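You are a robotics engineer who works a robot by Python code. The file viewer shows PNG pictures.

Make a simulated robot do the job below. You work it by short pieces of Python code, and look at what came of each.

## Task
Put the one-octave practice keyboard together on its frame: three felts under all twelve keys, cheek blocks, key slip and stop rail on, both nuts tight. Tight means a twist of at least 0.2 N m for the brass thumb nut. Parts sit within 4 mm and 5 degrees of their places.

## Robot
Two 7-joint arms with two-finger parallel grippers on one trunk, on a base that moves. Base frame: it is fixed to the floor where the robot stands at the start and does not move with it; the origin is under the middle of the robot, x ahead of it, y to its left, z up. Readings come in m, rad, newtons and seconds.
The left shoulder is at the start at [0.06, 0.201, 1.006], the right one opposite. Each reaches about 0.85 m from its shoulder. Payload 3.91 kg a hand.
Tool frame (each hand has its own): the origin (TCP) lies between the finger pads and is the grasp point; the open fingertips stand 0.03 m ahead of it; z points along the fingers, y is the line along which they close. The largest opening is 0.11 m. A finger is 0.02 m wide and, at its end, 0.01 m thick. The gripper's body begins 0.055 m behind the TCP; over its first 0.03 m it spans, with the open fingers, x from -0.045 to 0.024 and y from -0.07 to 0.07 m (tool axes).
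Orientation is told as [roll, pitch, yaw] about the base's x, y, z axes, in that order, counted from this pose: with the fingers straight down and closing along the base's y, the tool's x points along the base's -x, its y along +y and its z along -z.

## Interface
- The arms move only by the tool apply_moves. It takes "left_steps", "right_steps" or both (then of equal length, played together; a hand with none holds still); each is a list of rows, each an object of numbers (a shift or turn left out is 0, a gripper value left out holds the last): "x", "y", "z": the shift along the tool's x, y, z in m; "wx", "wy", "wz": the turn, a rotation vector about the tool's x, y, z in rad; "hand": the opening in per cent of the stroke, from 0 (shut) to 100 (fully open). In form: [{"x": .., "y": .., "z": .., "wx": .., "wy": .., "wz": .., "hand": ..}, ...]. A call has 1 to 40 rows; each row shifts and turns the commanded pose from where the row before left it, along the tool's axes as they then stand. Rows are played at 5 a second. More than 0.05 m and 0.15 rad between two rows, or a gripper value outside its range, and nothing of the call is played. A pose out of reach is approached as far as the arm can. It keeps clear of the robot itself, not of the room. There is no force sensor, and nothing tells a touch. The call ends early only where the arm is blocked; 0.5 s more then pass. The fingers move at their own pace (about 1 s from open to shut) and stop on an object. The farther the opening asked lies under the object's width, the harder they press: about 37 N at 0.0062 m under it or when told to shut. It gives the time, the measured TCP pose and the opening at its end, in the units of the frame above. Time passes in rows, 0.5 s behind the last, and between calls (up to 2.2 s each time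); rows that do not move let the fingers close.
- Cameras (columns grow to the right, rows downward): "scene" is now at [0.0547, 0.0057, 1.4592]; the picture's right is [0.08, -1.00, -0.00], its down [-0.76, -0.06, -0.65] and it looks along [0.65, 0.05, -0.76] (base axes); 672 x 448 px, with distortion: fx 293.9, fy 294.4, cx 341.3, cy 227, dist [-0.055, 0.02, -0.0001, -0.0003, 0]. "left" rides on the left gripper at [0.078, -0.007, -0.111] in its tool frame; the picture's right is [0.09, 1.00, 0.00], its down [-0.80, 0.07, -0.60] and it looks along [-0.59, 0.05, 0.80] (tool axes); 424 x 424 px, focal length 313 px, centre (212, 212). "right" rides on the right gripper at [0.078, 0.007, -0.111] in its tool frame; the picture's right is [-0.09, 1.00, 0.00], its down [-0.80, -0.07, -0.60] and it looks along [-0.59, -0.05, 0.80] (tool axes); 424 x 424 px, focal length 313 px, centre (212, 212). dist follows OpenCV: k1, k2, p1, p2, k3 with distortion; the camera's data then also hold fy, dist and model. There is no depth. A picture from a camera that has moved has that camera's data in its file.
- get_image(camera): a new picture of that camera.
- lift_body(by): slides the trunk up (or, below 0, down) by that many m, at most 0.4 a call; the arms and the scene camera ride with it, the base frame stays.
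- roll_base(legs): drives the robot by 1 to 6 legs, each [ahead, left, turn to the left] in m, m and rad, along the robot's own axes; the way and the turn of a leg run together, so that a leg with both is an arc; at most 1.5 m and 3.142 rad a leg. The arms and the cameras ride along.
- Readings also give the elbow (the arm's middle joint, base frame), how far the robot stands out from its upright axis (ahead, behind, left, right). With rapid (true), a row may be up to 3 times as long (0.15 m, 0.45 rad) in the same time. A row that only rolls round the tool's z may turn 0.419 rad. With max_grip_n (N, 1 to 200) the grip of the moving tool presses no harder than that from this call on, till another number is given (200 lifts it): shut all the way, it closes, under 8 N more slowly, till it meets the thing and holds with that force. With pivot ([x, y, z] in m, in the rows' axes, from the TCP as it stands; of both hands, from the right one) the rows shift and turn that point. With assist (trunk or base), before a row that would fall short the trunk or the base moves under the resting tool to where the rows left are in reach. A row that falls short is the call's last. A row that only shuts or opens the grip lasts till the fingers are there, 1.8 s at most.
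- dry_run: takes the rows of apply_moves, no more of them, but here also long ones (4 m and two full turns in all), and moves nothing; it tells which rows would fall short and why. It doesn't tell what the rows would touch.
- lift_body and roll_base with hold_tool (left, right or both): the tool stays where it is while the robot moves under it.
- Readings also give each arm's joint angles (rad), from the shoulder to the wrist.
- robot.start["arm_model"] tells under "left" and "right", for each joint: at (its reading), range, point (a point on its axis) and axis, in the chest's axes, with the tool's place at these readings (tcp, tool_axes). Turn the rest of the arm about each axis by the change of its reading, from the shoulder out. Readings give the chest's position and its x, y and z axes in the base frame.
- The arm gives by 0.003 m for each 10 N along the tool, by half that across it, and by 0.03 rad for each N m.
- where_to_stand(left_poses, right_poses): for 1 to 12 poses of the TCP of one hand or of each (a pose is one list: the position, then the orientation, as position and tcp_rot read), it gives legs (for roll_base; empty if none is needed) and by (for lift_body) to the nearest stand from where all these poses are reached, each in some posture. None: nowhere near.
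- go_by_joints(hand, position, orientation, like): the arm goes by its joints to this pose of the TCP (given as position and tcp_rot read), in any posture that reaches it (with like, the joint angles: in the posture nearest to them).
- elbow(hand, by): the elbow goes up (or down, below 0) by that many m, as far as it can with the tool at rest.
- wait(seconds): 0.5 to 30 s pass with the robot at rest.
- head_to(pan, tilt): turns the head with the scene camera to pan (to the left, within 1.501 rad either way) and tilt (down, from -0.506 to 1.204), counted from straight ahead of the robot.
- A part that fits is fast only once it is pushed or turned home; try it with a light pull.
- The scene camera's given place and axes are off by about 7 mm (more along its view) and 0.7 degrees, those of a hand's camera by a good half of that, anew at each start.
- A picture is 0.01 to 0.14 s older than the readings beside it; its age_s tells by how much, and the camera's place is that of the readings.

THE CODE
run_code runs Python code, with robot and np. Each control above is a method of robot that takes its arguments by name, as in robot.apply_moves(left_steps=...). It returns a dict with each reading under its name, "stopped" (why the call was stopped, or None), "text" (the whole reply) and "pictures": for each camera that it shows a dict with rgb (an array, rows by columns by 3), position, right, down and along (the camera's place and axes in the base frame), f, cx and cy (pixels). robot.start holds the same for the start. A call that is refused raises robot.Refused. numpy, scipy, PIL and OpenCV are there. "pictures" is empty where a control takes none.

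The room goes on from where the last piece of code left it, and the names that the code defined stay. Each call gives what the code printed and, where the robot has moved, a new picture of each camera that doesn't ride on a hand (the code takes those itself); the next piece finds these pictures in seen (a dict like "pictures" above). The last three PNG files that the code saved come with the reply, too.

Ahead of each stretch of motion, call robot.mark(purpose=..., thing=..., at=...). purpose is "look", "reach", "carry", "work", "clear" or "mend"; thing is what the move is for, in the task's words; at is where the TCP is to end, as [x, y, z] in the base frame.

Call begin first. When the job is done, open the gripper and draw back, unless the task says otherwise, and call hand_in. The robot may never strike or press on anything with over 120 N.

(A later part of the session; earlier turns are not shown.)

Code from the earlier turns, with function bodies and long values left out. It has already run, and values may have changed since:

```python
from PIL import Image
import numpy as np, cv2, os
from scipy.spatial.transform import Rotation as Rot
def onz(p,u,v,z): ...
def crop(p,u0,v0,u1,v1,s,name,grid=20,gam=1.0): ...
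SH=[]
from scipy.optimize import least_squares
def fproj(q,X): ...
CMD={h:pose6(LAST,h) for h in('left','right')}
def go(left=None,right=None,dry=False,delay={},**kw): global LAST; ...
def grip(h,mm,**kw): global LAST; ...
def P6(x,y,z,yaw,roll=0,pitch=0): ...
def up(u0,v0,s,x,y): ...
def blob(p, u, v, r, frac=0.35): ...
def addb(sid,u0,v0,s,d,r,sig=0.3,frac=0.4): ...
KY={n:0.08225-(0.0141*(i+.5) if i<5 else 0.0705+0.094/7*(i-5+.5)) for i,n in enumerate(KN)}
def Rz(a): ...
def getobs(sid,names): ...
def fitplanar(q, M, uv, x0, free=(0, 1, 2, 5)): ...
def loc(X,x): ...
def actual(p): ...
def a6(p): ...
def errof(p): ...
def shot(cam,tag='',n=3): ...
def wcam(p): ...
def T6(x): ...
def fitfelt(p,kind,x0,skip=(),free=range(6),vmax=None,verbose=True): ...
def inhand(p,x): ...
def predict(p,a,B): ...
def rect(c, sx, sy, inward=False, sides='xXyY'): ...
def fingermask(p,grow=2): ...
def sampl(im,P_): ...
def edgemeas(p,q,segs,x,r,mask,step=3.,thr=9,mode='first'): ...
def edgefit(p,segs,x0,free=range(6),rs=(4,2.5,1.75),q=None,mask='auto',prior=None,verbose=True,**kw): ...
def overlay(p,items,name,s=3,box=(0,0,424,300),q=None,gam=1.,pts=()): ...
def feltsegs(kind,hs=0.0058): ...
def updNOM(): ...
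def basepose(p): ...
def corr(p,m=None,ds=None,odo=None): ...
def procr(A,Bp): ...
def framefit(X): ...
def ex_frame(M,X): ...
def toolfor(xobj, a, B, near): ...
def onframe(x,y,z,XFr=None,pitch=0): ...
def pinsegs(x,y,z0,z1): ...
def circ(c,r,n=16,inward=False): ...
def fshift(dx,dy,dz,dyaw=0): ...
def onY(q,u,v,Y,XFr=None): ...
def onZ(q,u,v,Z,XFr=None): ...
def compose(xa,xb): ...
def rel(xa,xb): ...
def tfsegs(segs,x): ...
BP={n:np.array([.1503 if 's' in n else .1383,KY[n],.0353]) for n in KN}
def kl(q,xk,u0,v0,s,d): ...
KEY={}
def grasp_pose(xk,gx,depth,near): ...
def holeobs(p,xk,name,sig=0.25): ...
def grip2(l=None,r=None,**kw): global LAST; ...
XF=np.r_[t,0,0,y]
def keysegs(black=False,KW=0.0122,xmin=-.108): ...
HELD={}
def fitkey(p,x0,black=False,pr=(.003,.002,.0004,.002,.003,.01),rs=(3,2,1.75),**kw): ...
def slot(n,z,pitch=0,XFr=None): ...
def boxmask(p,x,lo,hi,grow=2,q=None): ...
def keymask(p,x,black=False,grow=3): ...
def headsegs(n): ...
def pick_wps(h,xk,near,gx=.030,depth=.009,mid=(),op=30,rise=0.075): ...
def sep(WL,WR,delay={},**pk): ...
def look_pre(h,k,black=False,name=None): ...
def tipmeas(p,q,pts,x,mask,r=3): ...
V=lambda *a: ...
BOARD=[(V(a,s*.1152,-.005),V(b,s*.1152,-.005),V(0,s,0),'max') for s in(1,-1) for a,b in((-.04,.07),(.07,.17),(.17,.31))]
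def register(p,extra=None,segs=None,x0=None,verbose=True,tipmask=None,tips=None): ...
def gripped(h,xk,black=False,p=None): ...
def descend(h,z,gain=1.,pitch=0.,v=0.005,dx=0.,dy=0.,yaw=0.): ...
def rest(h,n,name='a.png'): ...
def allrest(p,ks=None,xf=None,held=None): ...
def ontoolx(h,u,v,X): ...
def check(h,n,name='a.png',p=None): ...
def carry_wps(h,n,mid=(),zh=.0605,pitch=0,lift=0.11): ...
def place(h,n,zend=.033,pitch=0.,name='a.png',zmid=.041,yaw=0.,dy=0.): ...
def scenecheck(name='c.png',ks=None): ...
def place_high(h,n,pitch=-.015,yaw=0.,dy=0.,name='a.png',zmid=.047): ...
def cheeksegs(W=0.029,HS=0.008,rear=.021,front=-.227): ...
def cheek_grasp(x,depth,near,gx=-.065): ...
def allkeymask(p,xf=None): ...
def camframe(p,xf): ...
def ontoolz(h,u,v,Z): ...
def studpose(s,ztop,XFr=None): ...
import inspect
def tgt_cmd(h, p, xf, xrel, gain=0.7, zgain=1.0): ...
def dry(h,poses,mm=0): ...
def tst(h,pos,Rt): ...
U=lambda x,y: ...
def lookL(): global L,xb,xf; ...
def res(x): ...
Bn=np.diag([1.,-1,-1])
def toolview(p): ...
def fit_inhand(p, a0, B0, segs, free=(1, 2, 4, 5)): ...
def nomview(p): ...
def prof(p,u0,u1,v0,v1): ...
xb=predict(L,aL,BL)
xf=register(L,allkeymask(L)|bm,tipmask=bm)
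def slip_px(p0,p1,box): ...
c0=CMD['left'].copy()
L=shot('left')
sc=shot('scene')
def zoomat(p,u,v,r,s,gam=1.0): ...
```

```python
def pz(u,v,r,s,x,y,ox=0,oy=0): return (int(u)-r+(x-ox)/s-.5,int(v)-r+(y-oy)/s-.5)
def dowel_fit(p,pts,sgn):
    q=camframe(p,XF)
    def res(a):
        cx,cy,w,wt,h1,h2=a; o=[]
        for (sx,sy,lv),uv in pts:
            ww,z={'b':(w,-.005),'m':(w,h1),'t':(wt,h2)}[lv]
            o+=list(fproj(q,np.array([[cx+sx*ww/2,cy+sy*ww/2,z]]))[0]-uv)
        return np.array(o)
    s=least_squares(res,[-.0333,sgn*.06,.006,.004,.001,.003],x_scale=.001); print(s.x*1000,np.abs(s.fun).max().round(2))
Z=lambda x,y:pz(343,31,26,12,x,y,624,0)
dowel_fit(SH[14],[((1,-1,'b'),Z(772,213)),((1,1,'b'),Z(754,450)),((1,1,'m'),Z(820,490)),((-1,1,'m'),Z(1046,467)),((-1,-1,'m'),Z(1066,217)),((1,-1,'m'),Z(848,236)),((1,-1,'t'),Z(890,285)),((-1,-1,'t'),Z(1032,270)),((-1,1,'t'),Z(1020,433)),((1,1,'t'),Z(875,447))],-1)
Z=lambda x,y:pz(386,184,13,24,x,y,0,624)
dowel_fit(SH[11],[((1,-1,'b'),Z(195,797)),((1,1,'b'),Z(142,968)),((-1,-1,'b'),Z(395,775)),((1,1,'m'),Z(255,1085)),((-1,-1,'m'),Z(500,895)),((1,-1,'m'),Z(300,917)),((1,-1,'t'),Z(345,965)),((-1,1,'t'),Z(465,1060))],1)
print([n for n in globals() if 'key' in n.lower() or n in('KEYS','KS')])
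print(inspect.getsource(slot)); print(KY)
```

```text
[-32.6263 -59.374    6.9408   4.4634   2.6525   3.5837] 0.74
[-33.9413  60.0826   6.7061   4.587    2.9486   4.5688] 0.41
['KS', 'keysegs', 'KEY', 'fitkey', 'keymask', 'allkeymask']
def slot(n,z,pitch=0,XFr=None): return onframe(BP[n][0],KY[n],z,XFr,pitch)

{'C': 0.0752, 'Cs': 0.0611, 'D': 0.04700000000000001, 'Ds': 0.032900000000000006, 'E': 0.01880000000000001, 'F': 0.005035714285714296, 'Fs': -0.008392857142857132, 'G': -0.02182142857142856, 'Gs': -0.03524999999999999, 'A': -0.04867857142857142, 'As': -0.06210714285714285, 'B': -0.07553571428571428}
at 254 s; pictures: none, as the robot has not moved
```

```python
print({k:{kk:(vv if not isinstance(vv,dict) else '...') for kk,vv in v.items()} if isinstance(v,dict) else v for k,v in list(KEY.items())[:3]})
print(BP)
X=onframe(-.0217,0,0.025)[:3]
for i,p in enumerate(SH):
    if p['cam']=='scene': continue
    for yy in(-.07,0,.07):
        X=onframe(-.0217,yy,0.025)[:3]
        q=wcam(p); d=(X-q['position'])@q['along']
        if d<0.03: continue
        uv=fproj(q,X)[0]
        if 8<uv[0]<416 and 8<uv[1]<280 and not fingermask(p)[int(uv[1]),int(uv[0])]:
            v_=(X-q['position'])@T6(XF)[1]
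            print(yy,i,p['cam'],uv.round(0),round(d,3),(v_/np.linalg.norm(v_)).round(2))
```

```text
{'G': array([0.5492, 0.3763, 0.8202, 0.    , 0.    , 1.543 ]), 'B': array([0.5026, 0.3672, 0.8202, 0.    , 0.    , 1.5445]), 'C': array([ 0.551 , -0.4311,  0.8202,  0.    ,  0.    ,  1.5465])}
{'C': array([0.1383, 0.0752, 0.0353]), 'Cs': array([0.1503, 0.0611, 0.0353]), 'D': array([0.1383, 0.047 , 0.0353]), 'Ds': array([0.1503, 0.0329, 0.0353]), 'E': array([0.1383, 0.0188, 0.0353]), 'F': array([0.1383, 0.005 , 0.0353]), 'Fs': array([ 0.1503, -0.0084,  0.0353]), 'G': array([ 0.1383, -0.0218,  0.0353]), 'Gs': array([ 0.1503, -0.0352,  0.0353]), 'A': array([ 0.1383, -0.0487,  0.0353]), 'As': array([ 0.1503, -0.0621,  0.0353]), 'B': array([ 0.1383, -0.0755,  0.0353])}
0.07 1 left [105. 210.] 0.433 [ 0.55 -0.34 -0.77]
-0.07 5 right [336. 117.] 0.355 [ 0.38  0.28 -0.88]
0 5 right [400. 104.] 0.346 [ 0.35  0.43 -0.83]
0 11 right [407. 124.] 0.198 [-0.49  0.34 -0.8 ]
0.07 11 right [382. 213.] 0.239 [-0.43  0.56 -0.71]
-0.07 13 right [332.   9.] 0.098 [-0.3   0.09 -0.95]
-0.07 119 right [196. 260.] 0.314 [-0.69  0.12 -0.71]
0.07 119 right [ 61. 270.] 0.321 [-0.61  0.49 -0.62]
-0.07 120 right [196. 260.] 0.314 [-0.69  0.12 -0.71]
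0.07 120 right [ 61. 270.] 0.321 [-0.61  0.49 -0.62]
-0.07 133 left [361. 274.] 0.32 [-0.62 -0.49 -0.61]
0.07 133 left [226. 265.] 0.312 [-0.71 -0.12 -0.7 ]
0.07 135 left [227. 277.] 0.297 [-0.73 -0.12 -0.67]
0.07 144 left [228. 277.] 0.298 [-0.74 -0.11 -0.67]
at 254 s; pictures: none, as the robot has not moved
```

```python
cl=CMD['left'].copy(); l1=cl.copy(); l1[2]=0.94
hov=P6(0.562,0.128,0.895,-3.131); gr=P6(0.532,0.1578,0.8495,-3.131)
WL=[(l1,None,.03),(P6(0.62,0.08,0.94,-3.11),30,.04),(hov,30,0)]
go(left=WL,dry=True)
pl=onframe(-.0333,.014,0.06); 
go(left=WL+[(gr,None,0),(gr+[0,0,.09,0,0,0],None,.03),(P6(pl[0],pl[1],0.94,-1.458),None,.02),(P6(pl[0],pl[1],0.868,-1.458),None,0)],dry=True)
```

```text
12 rows: every row is in reach
30 rows: every row is in reach
at 254 s; pictures: scene
```

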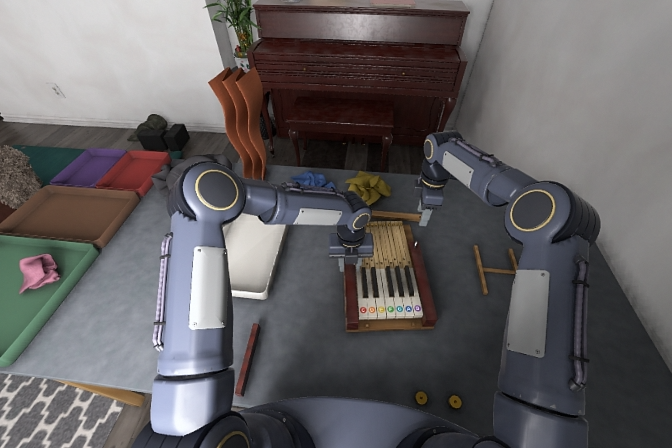

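```python
robot.mark(purpose='reach',thing='key slip',at=[0.532,0.158,0.8495])
go(left=WL)
L=shot('left',n=5); crop(L,0,0,424,300,3,'c.png',gam=0.8)
sc=shot('scene'); crop(sc,320,200,460,340,8,'d.png',gam=0.7)
```

```text
left t 257.0 at [ 0.5591  0.1296  0.8955  0.001  -0.001  -3.132 ] err mm/mrad [-2.9  1.6  0.5  1.  -1.  -1. ] grip 0.0307 J [0.501, 0.492, 0.422, 2.365, -1.15, 0.597, -2.196] chest z 1.1069
at 257 s; pictures: scene, c.png, d.png
```

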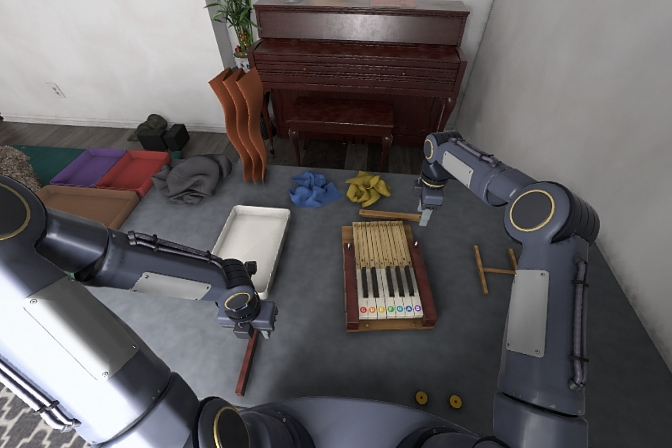

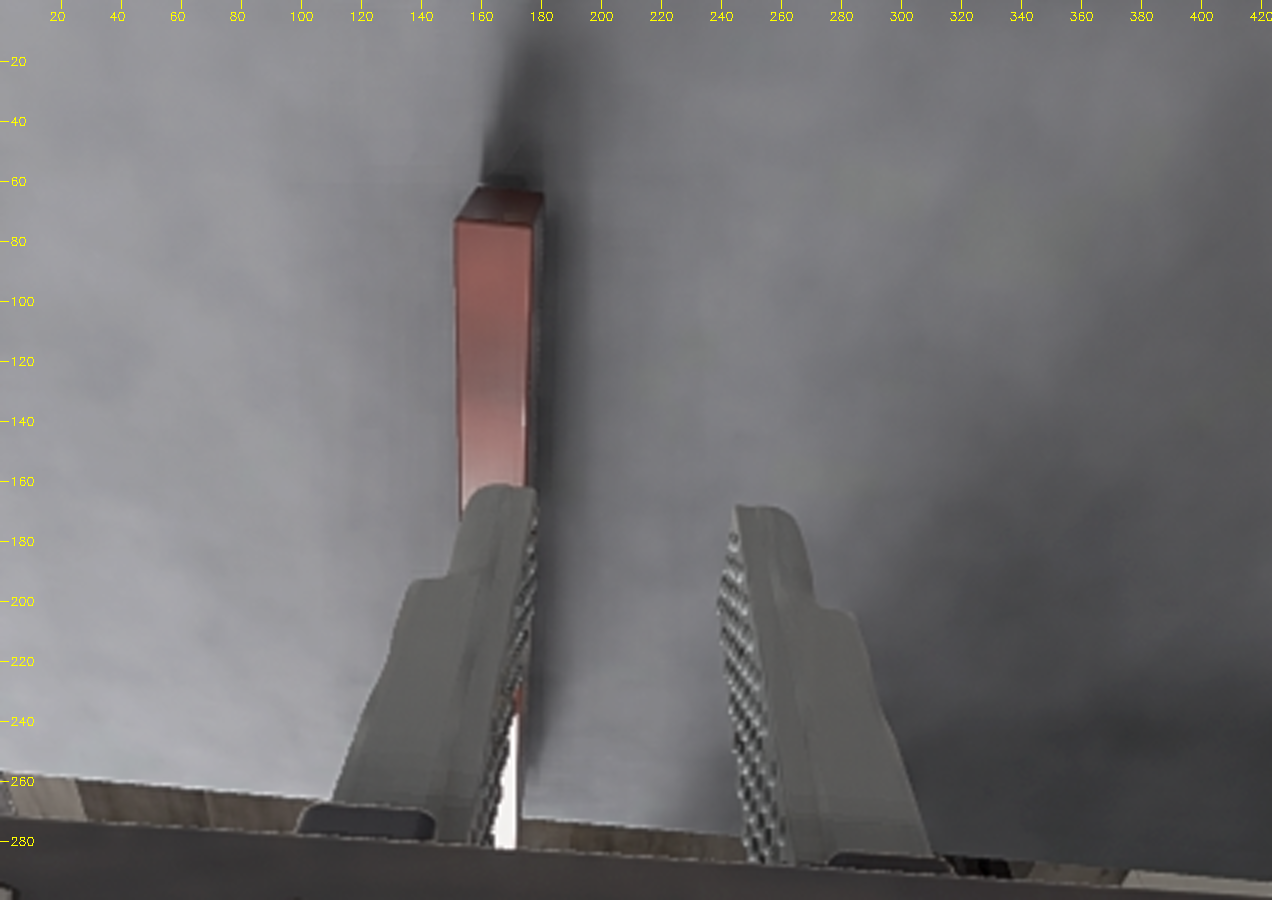

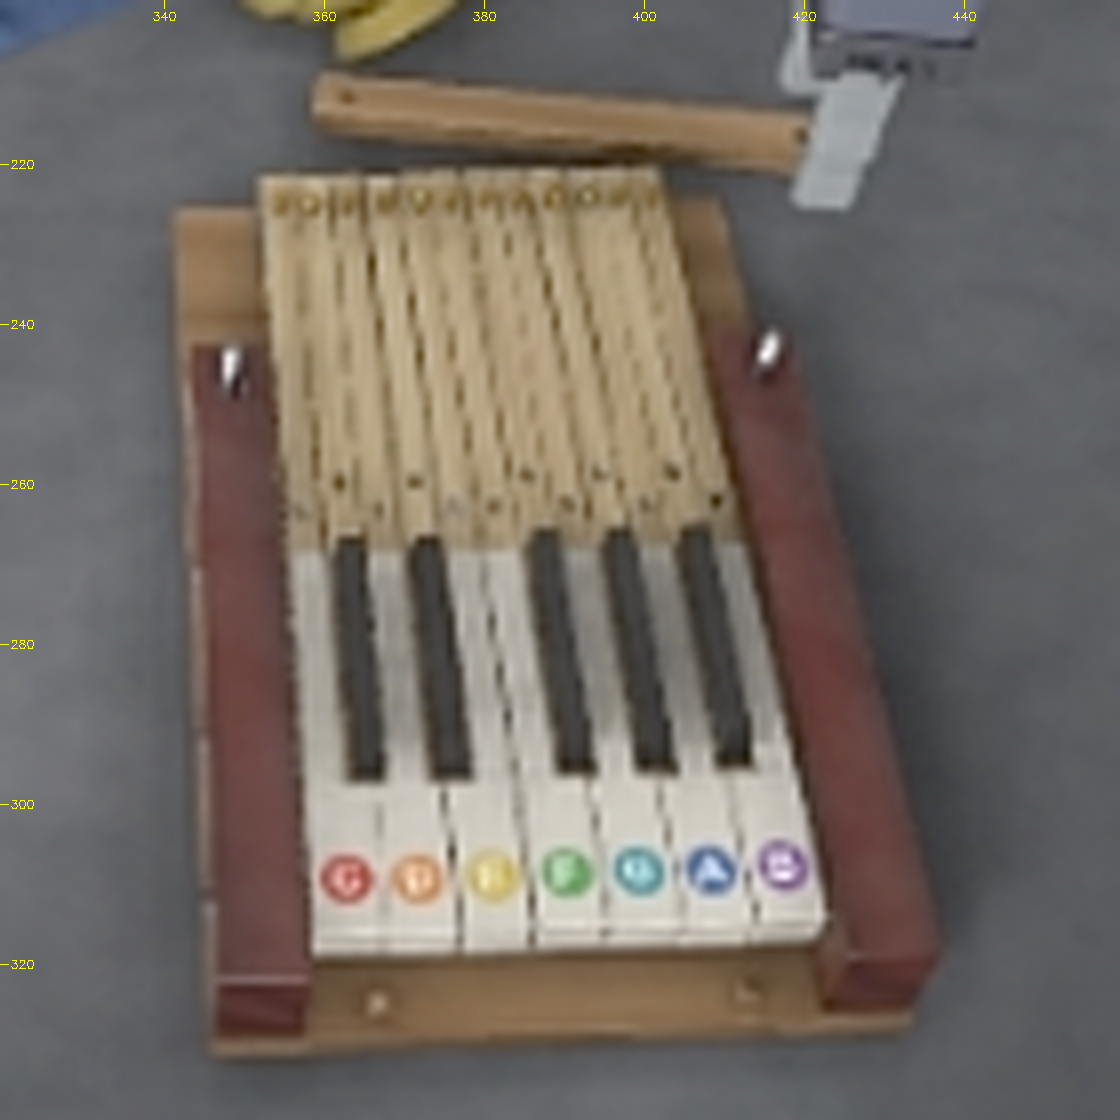

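```python
crop(L,140,50,195,105,20,'c.png',grid=5,gam=0.6)
```

```text
at 257 s; pictures: c.png
```

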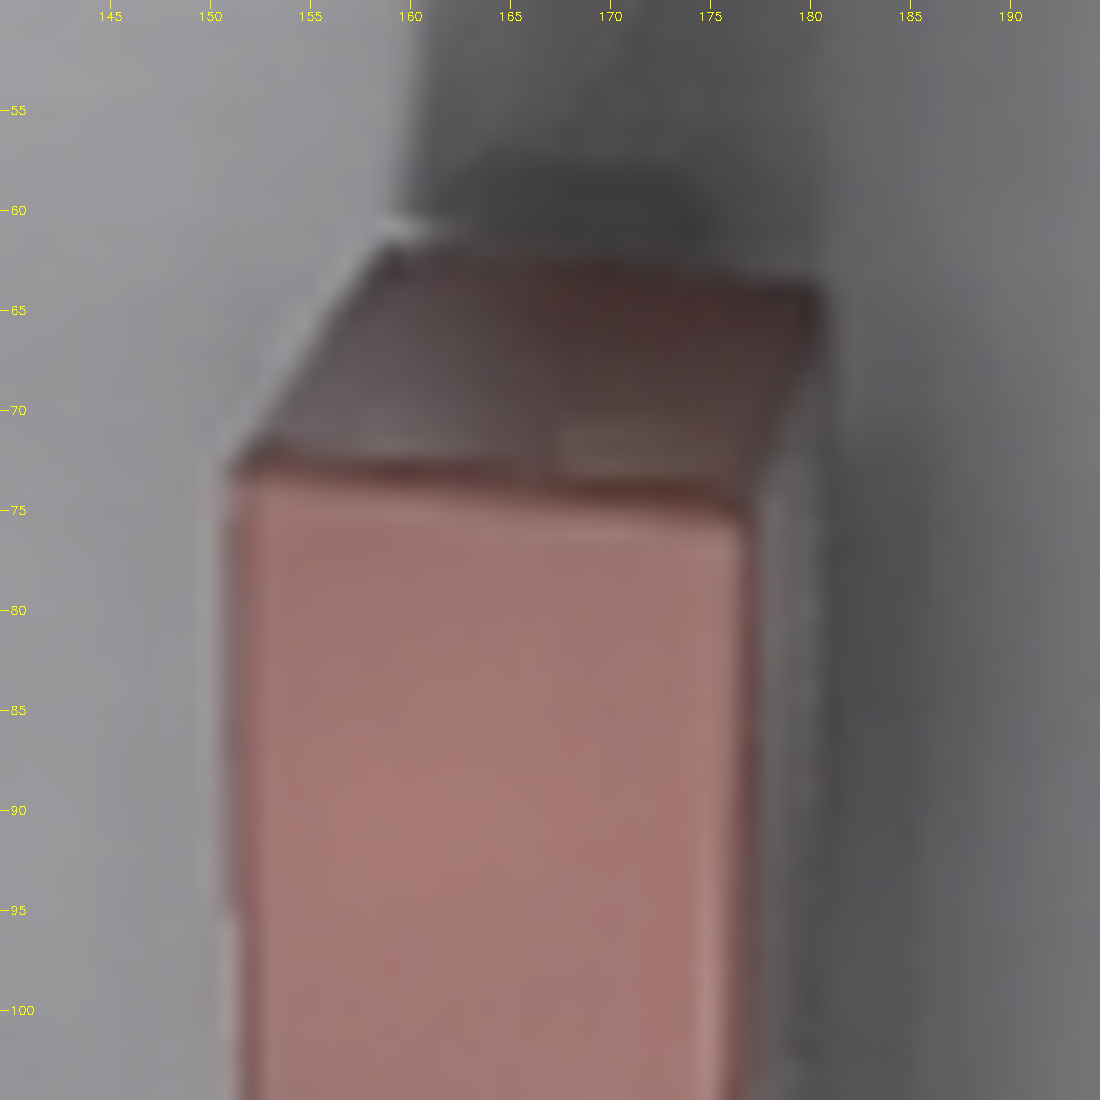

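```python
U=lambda x,y:np.array(up(140,50,20,x,y)); U1=lambda x,y:np.array(up(270,50,7,x,y))
q=wcam(L); q1=wcam(SH[1])
def res(a):
    ex,ey,yaw,H,W,Ln,dx,dy=a; R_=Rot.from_euler('z',yaw).as_matrix(); o=np.r_[ex,ey,0.8003]
    P_=lambda x,y,z:o+R_@[x,y,z]
    e=np.r_[(fproj(q,np.array([P_(0,W/2,0),P_(0,-W/2,0),P_(0,W/2,H),P_(0,-W/2,H)]))-np.array([U(383,238),U(829,284),U(227,467),U(757,517)])).ravel()]
    # left long edge further down
    A_,B_=fproj(q,np.array([P_(0,W/2,H),P_(-.08,W/2,H)])); n_=np.r_[(B_-A_)[1],-(B_-A_)[0]]; n_/=np.linalg.norm(n_)
    e=np.r_[e,(np.array([459.5/3-.33,500/3-.33])-A_)@n_]
    d=np.r_[dx,dy,0]
    e1=(fproj(q1,d+np.array([P_(-Ln,-W/2,0),P_(-Ln,-W/2,H),P_(-Ln,W/2,H),P_(0,-W/2,0),P_(0,-W/2,H),P_(0,W/2,H)]))-np.array([U1(402,157),U1(452,203),U1(534,204),U1(169,984),U1(201,1056),U1(263,1062)])).ravel()
    return np.r_[e,e1,dx/.01,dy/.01]
s=least_squares(res,[.6,.158,.01,.026,.014,.164,0,0],x_scale=.001); print(s.x*1000,s.fun.round(2))
def slipsegs(W=.014,Ln=.164):
    sg=[(V(Ln/2,-W/2,0),V(Ln/2,W/2,0),V(1,0,0),'max')]
    for s_ in(1,-1):
        for a_,b_ in((-Ln/2,0),(0,.04),(.04,Ln/2)): sg.append((V(a_,s_*W/2,0),V(b_,s_*W/2,0),V(0,s_,0),'max'))
    return sg
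ex,ey,yaw,HS_,WS_,LS_=s.x[:6]
```

```text
[598.9527 157.8731   7.9198  28.4356  13.4693 163.4834   1.9234   0.1618] [-0.08  0.19  0.26  0.18  0.2  -0.2  -0.47 -0.14 -0.12 -0.37  0.15  0.08 -0.52  0.31  0.41  0.04 -0.26 -0.31  0.2   0.22  0.01  0.19  0.02]
at 257 s; pictures: none, as the robot has not moved
```

```python
HS_=.0282; LS_=.1635; SS=slipsegs(.0136,LS_)
XS=np.r_[ex-LS_/2*np.cos(yaw),ey-LS_/2*np.sin(yaw),0.8003+HS_,0,0,yaw]; print(XS,errof(L)*1000)
aS=np.r_[-.015,0,.0228]
g=toolfor(XS,aS,Bn,-3.13)-np.r_[-.0018,.0013,.0004,.001,-.001,0]
print(g)
g1=g+np.r_[0,0,.022,0,0,0]
go(left=[(g1,26,.012),(g,26,0)],v=0.025,acc=.007)
L2=shot('left',n=4)
xs,_=edgefit(L2,SS,XS,free=(0,1,5))
print(inhand(L2,xs),errof(L2)*1000)
overlay(L2,[(SS,xs)],'o.png',s=3,box=(0,0,424,300))
```

```text
[0.5172 0.1572 0.8285 0.     0.     0.0079] [-2.1163  1.7483  1.2704  1.2648 -0.0052 -0.5849]
[ 0.534   0.156   0.8509 -0.001   0.001  -3.1337]
left t 259.2 at [ 0.5322  0.1574  0.8522  0.004   0.006  -3.134 ] err mm/mrad [-1.8  1.4  1.3  5.   5.  -0.3] grip 0.0266 J [0.545, 0.592, 0.243, 2.423, -1.56, 0.457, -1.951] chest z 1.1069
fit [0.5169 0.1577 0.8285 0.     0.     0.0031] n 176 med|e| 0.49 inl 0.51 sd [0.04 0.04 0.65]
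(array([-0.0152, -0.0002,  0.023 ]), array([[ 1.    ,  0.0053,  0.0057],
       [ 0.0053, -1.    ,  0.0031],
       [ 0.0057, -0.0031, -1.    ]])) [-2.0253  1.6632  0.6988  4.1438  4.7308  0.4544]
at 259 s; pictures: scene, o.png
```

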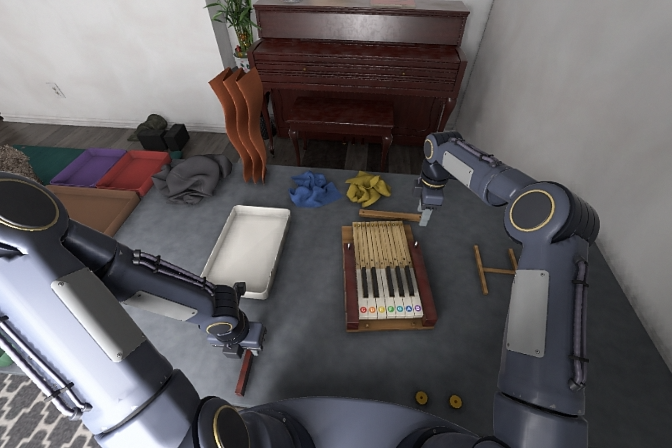

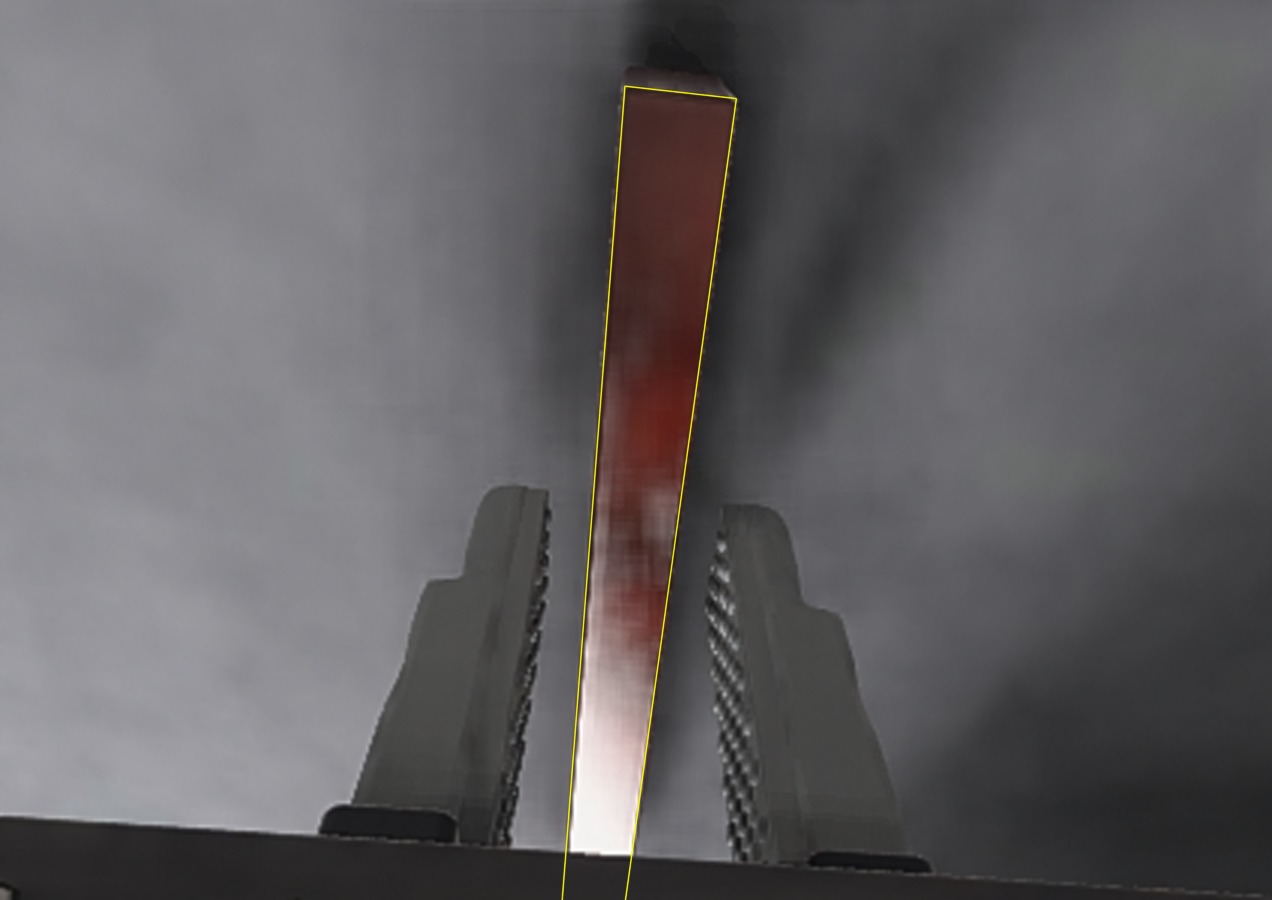

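```python
grip('left',0)
L3=shot('left',n=5)
SS=slipsegs(.014,LS_)
xs,_=edgefit(L3,SS,xs,free=(0,1,5))
xs2,_=edgefit(L3,SS,xs,free=(0,1,2,5))
print(inhand(L3,xs),errof(L3)*1000)
overlay(L3,[(SS,xs)],'o.png',s=3,box=(0,0,424,300))
crop(L3,195,10,260,60,18,'c.png',grid=5,gam=0.5)
```

```text
left t 259.9 at [ 0.5323  0.1571  0.8524 -0.001   0.002  -3.13  ] err mm/mrad [-1.7  1.1  1.5  0.   1.   3.7] grip 0.013 J [0.539, 0.593, 0.243, 2.423, -1.559, 0.461, -1.946] chest z 1.1069
fit [0.5173 0.1564 0.8285 0.     0.     0.0014] n 117 med|e| 0.2 inl 0.85 sd [0.04 0.04 0.69]
fit [0.5174 0.1565 0.8292 0.     0.     0.0013] n 116 med|e| 0.23 inl 0.87 sd [0.06 0.05 0.43 0.77]
(array([-0.0155, -0.0002,  0.0234]), array([[ 1.    ,  0.0094,  0.0028],
       [ 0.0094, -1.    , -0.0007],
       [ 0.0028,  0.0007, -1.    ]])) [-1.2248  0.2781  1.0595  0.329   1.8269  2.8555]
at 260 s; pictures: scene, o.png, c.png
```

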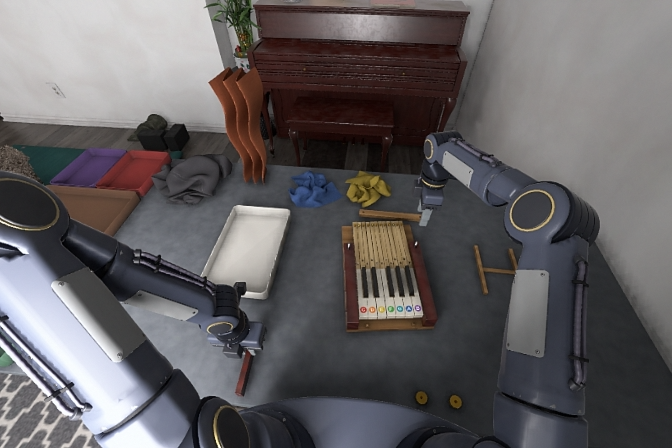

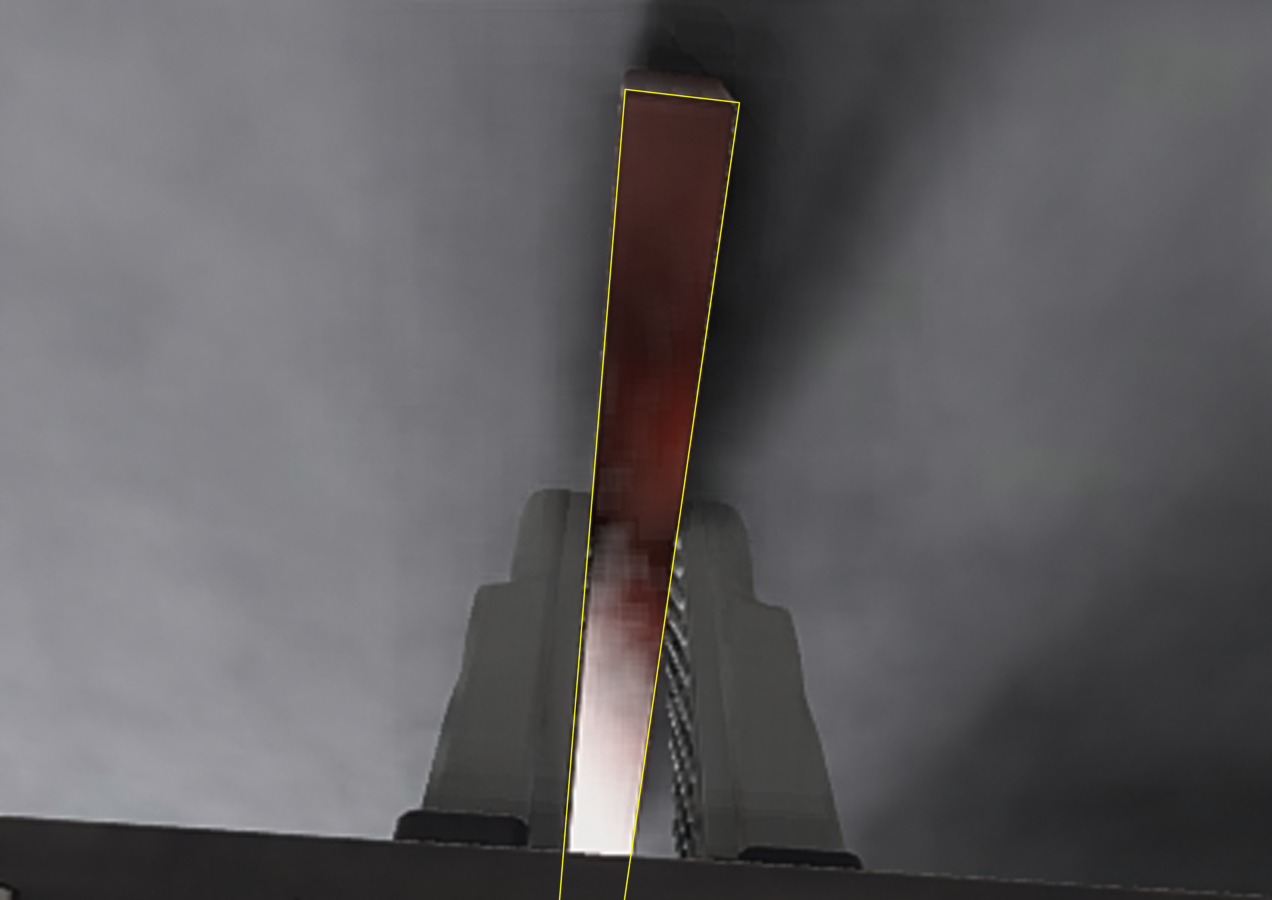

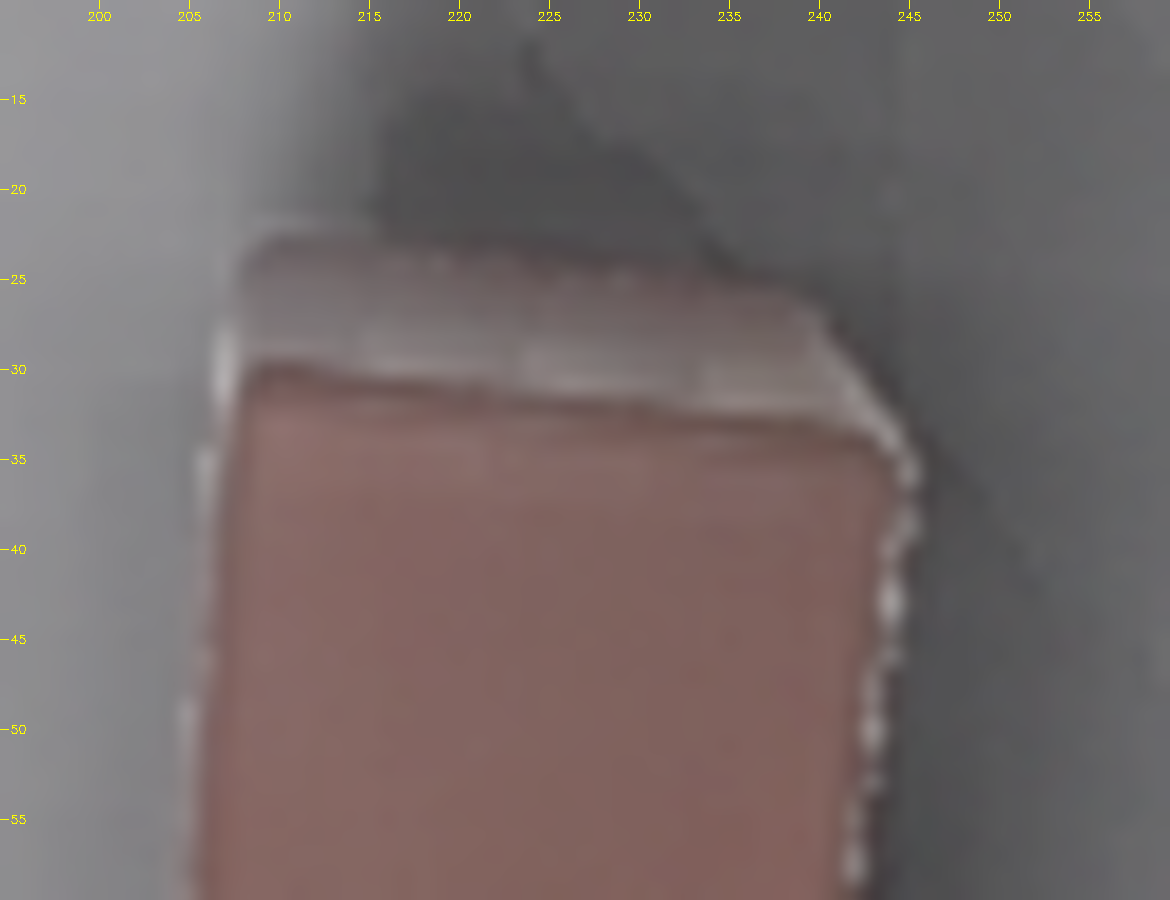

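```python
bodym=np.zeros((424,424),bool); uu=np.arange(424)[None,:];vv=np.arange(424)[:,None]; bodym[(vv>268+uu*0.066)]=True
xn,_=edgefit(L3,SS,np.r_[-.0155,.0002,-.0234,0,0,-.004],free=(0,1,5),q=nomview(L3),mask=bodym)
aS=Bn@xn[:3]; BS=Bn@Rot.from_euler('xyz',[0,-.0028,xn[5]]).as_matrix(); print(aS*1000,BS)
HELD['left']={'a':aS,'B':BS}
def slipat(x,y,z,XFr=None,tilt=0): return compose(compose(XF if XFr is None else XFr,np.r_[x,y,z,0,tilt,0]),np.r_[0,0,0,0,0,np.pi/2])
gh=toolfor(slipat(-.0515,0,.043),aS,BS,-1.458)-np.r_[-.001,.0013,.0008,0,0,.001]; print(gh)
c=CMD['left'].copy(); w1=c.copy(); w1[2]=0.93; w2=gh.copy(); w2[2]=0.93
WL=[(w1,None,.04),(w2,None,.03),(gh,None,0)]
go(left=WL,dry=True)
robot.mark(purpose='carry',thing='key slip',at=[0.626,-0.172,0.867])
go(left=WL,v=0.035,w=0.125,acc=0.01)
L=shot('left',n=5); xb=predict(L,aS,BS); print(rel(XF,xb)*1000,errof(L)*1000)
crop(L,0,0,424,300,3,'c.png',gam=0.8)
```

```text
fit [-0.0155  0.0002 -0.0234  0.      0.     -0.0085] n 174 med|e| 0.31 inl 0.64 sd [0.04 0.04 0.69]
[-15.5181  -0.207   23.4   ] [[ 1.      0.0085 -0.0028]
 [ 0.0085 -1.     -0.    ]
 [-0.0028  0.     -1.    ]]
[ 0.6091 -0.175   0.8834 -0.     -0.0028 -1.4505]
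18 rows: every row is in reach
left t 264.8 at [ 0.6069 -0.1742  0.8838  0.     -0.007  -1.448 ] err mm/mrad [-2.2  0.8  0.4  0.  -4.2  2.5] grip 0.013 J [-0.52, 1.002, 0.23, 1.822, -0.759, 0.705, -0.101] chest z 1.1063
[ -51.445    -0.0625   42.0091    0.9735    3.5359 1571.3557] [-0.9337  1.3277 -0.2462 -1.0036 -3.5275  1.5623]
at 265 s; pictures: scene, c.png
```

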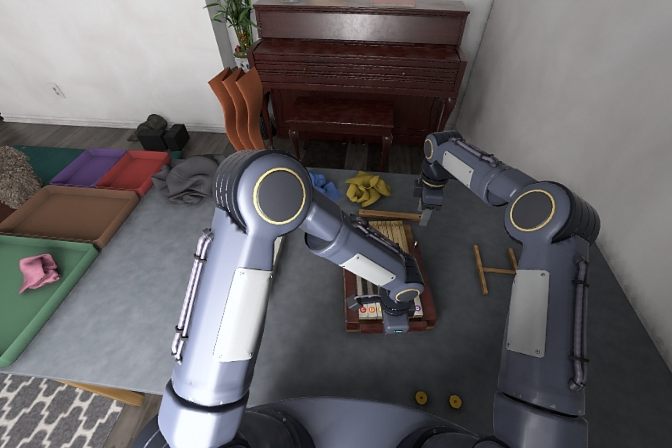

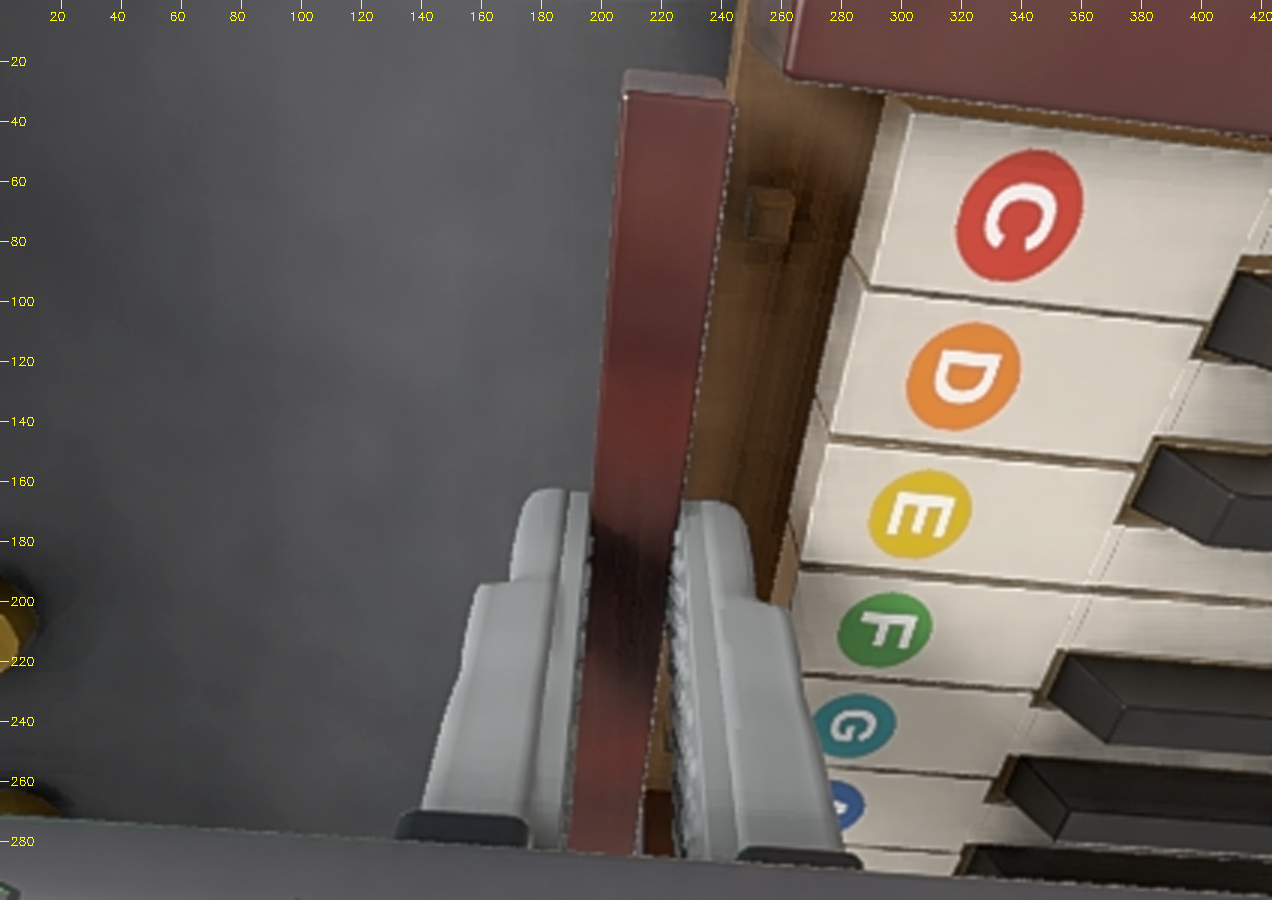

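```python
def dowelsegs(sgn,cx=-.0333,cy=.06):
    return rect([cx,sgn*cy,.0028],.0067,.0067)+rect([cx,sgn*cy,.004],.0045,.0045)+rect([cx,sgn*cy,-.005],.0067,.0067)
KF=[(V(-.0217,y0,.0342),V(-.0217,y0+.02,.0342),V(-1,0,0),'max') for y0 in(-.0335,-.01,.0135,.037,.0605)]
CHK=[(V(-.0402,.084,.042),V(.0,.084,.042),V(0,-1,0),'max'),(V(-.0402,.084,.042),V(-.0402,.114,.042),V(-1,0,0),'max'),(V(-.0402,-.084,-.005),V(.0,-.084,-.005),V(0,1,0),'max')]
overlay(L,[(SS,xb),(dowelsegs(1)+dowelsegs(-1)+KF+CHK+BOARD,XF)],'o.png',s=10,box=(200,0,320,110),gam=0.55)
overlay(L,[(SS,xb),(dowelsegs(1)+dowelsegs(-1)+KF+CHK+BOARD,XF)],'d.png',s=10,box=(175,180,295,290),gam=0.55)
crop(L,235,50,280,95,24,'c.png',grid=5,gam=0.5)
```

```text
at 265 s; pictures: o.png, d.png, c.png
```

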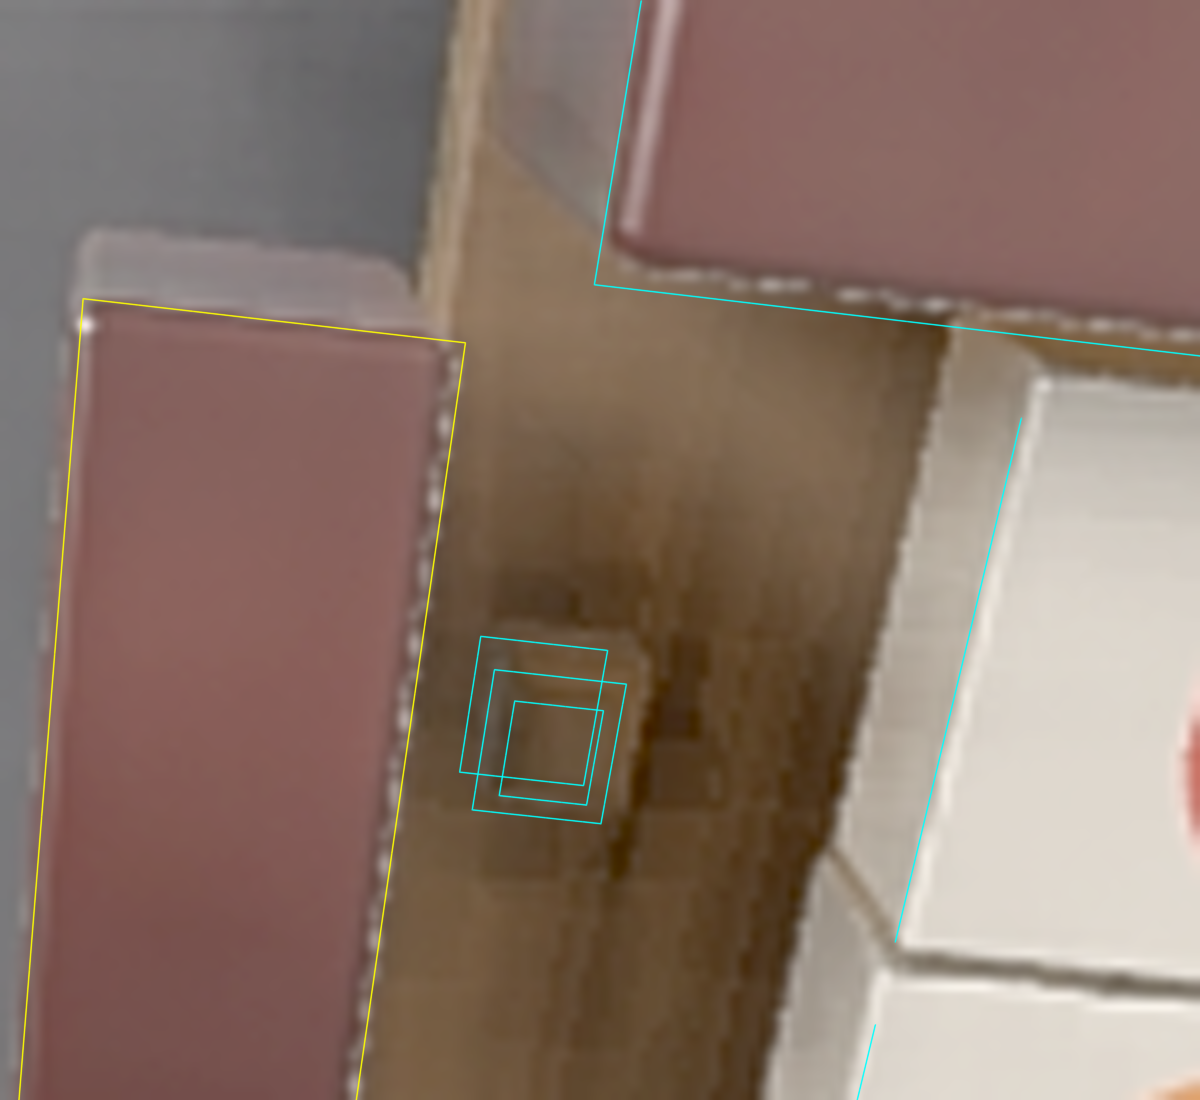

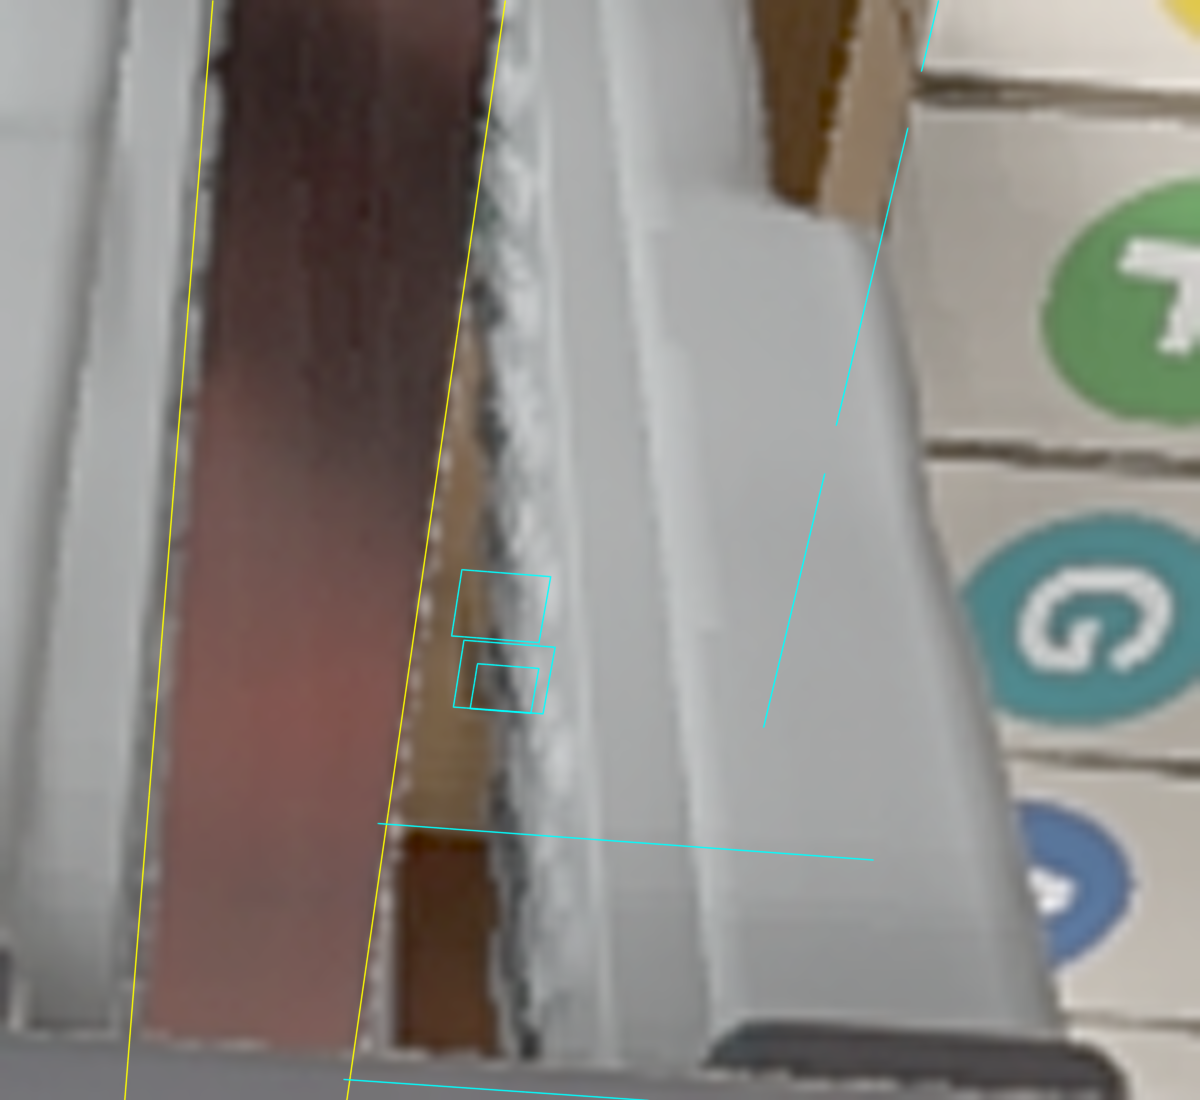

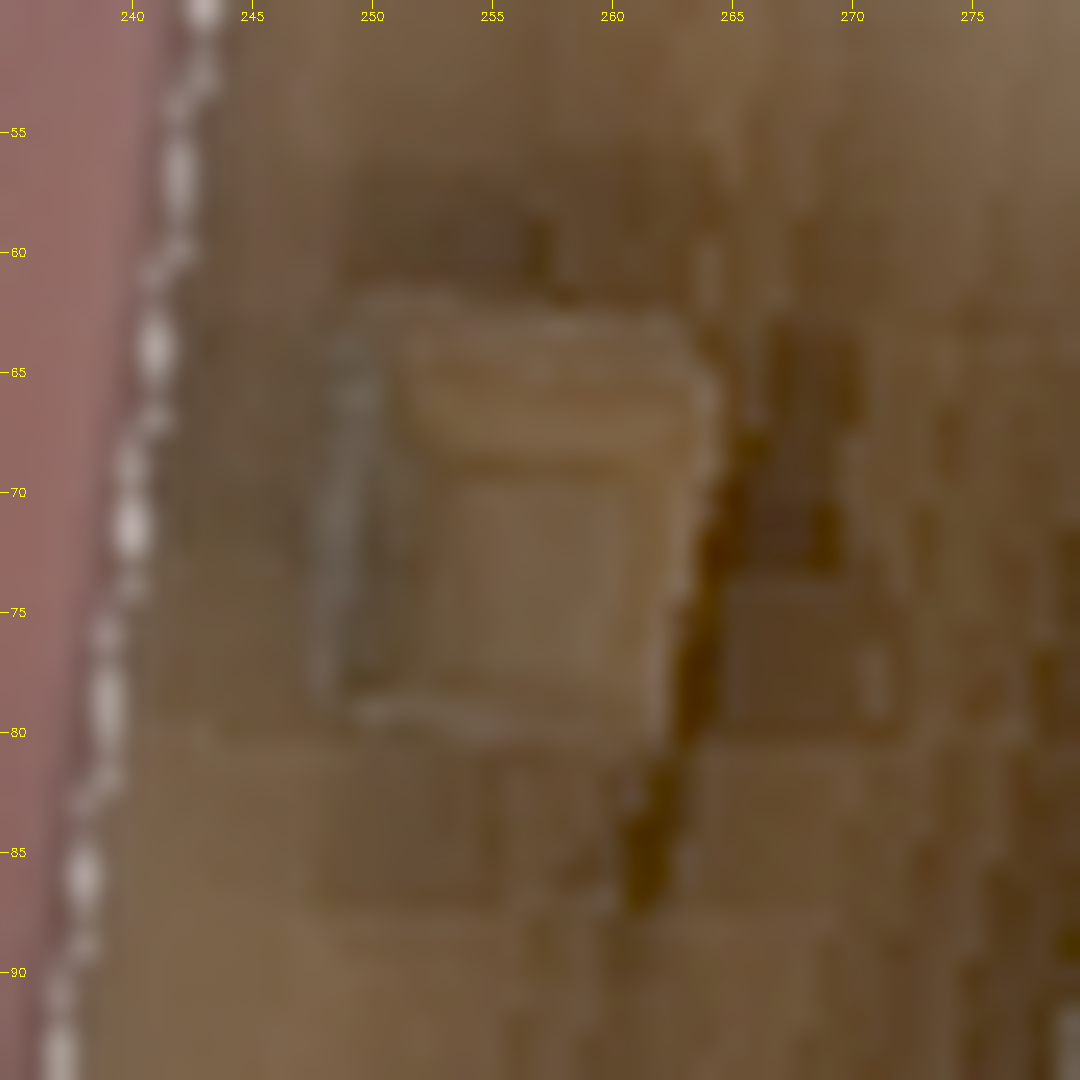

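```python
qf=camframe(L,XF)
U=lambda x,y:up(235,50,24,x,y)
for nm,xy,z in(('mid rear-left',(722,385),.0028),('mid rear-right',(672,750),.0028),('mid front-right',(340,715),.0028),('base front-left',(345,290),-.005),('base rear-left',(690,318),-.005),('top front-left',(445,455),.004),('top rear-left',(660,470),.004)):
    print(nm,(onz(qf,*U(*xy),z)*1000).round(1))
U=lambda x,y:up(200,0,10,x,y)
print('board edge',(onz(qf,*U(460,100),-.005)*1000).round(1),'cheek foot',(onz(qf,*U(482,132),-.005)*1000).round(1),'cheek top',(onz(qf,*U(612,262),.0415)*1000).round(1))
for u,v in((930,298),(900,445),(870,574),(860,680),(880,771),(900,850)): print('gap',(onz(qf,u/3-.33,v/3-.33,.0342)*1000).round(1))
im=L['rgb'].astype(float).mean(2)
for u in(310,330):
    pr=im[30:288,u-1:u+2].mean(1); 
    from scipy.signal import find_peaks
    pk,_=find_peaks(-pr,prominence=25)
    for k in pk:
        a_,b_,c_=pr[k-1:k+2]; vv_=30+k+0.5*(a_-c_)/(a_-2*b_+c_); print(u,round(vv_,1),(onz(qf,u,vv_,.0338)*1000).round(1))
print('end',ontoolz('left',*U(250,245),.0234+HS_)*1000,ontoolz('left',*U(250,322),.0241)*1000)
```

```text
mid rear-left [-28.9  64.6   2.8]
mid rear-right [-28.6  57.3   2.8]
mid front-right [-35.7  57.3   2.8]
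base front-left [-36.1  64.1  -5. ]
base rear-left [-28.6  64.3  -5. ]
top front-left [-34.6  62.9   4. ]
top rear-left [-30.1  63.    4. ]
board edge [-41.5  86.5  -5. ] cheek foot [-40.3  85.3  -5. ] cheek top [-39.6  84.7  41.5]
gap [-12.3  59.2  34.2]
gap [-10.5  36.4  34.2]
gap [-9.2 12.1 34.2]
gap [ -5.2 -11.4  34.2]
gap [  4.6 -34.5  34.2]
gap [ 15.2 -57.7  34.2]
310 35.7 [-18.9  82.7  33.8]
310 97.8 [-12.1  59.6  33.8]
310 120.8 [-9.2 49.7 33.8]
310 148.3 [-5.4 36.6 33.8]
310 160.0 [-3.6 30.5 33.8]
310 181.6 [-0.1 18.5 33.8]
310 191.4 [ 1.6 12.7 33.8]
310 209.7 [ 5.   1.1 33.8]
310 227.6 [  8.6 -11.2  33.8]
310 257.6 [ 15.5 -34.6  33.8]
310 283.4 [ 22.2 -57.8  33.8]
330 37.9 [-10.9  82.7  33.8]
330 57.1 [-8.7 76.1 33.8]
330 91.5 [-4.4 63.1 33.8]
330 99.9 [-3.3 59.6 33.8]
330 115.6 [-1.  52.9 33.8]
330 131.3 [ 1.4 45.8 33.8]
330 150.4 [ 4.5 36.5 33.8]
330 193.3 [12.4 12.6 33.8]
330 229.1 [ 20.3 -11.2  33.8]
330 259.2 [ 28.1 -34.6  33.8]
330 264.2 [ 29.6 -38.9  33.8]
end [65.9871  0.5029 51.6   ] [65.9956 -0.3489 24.1   ]
at 265 s; pictures: none, as the robot has not moved
```

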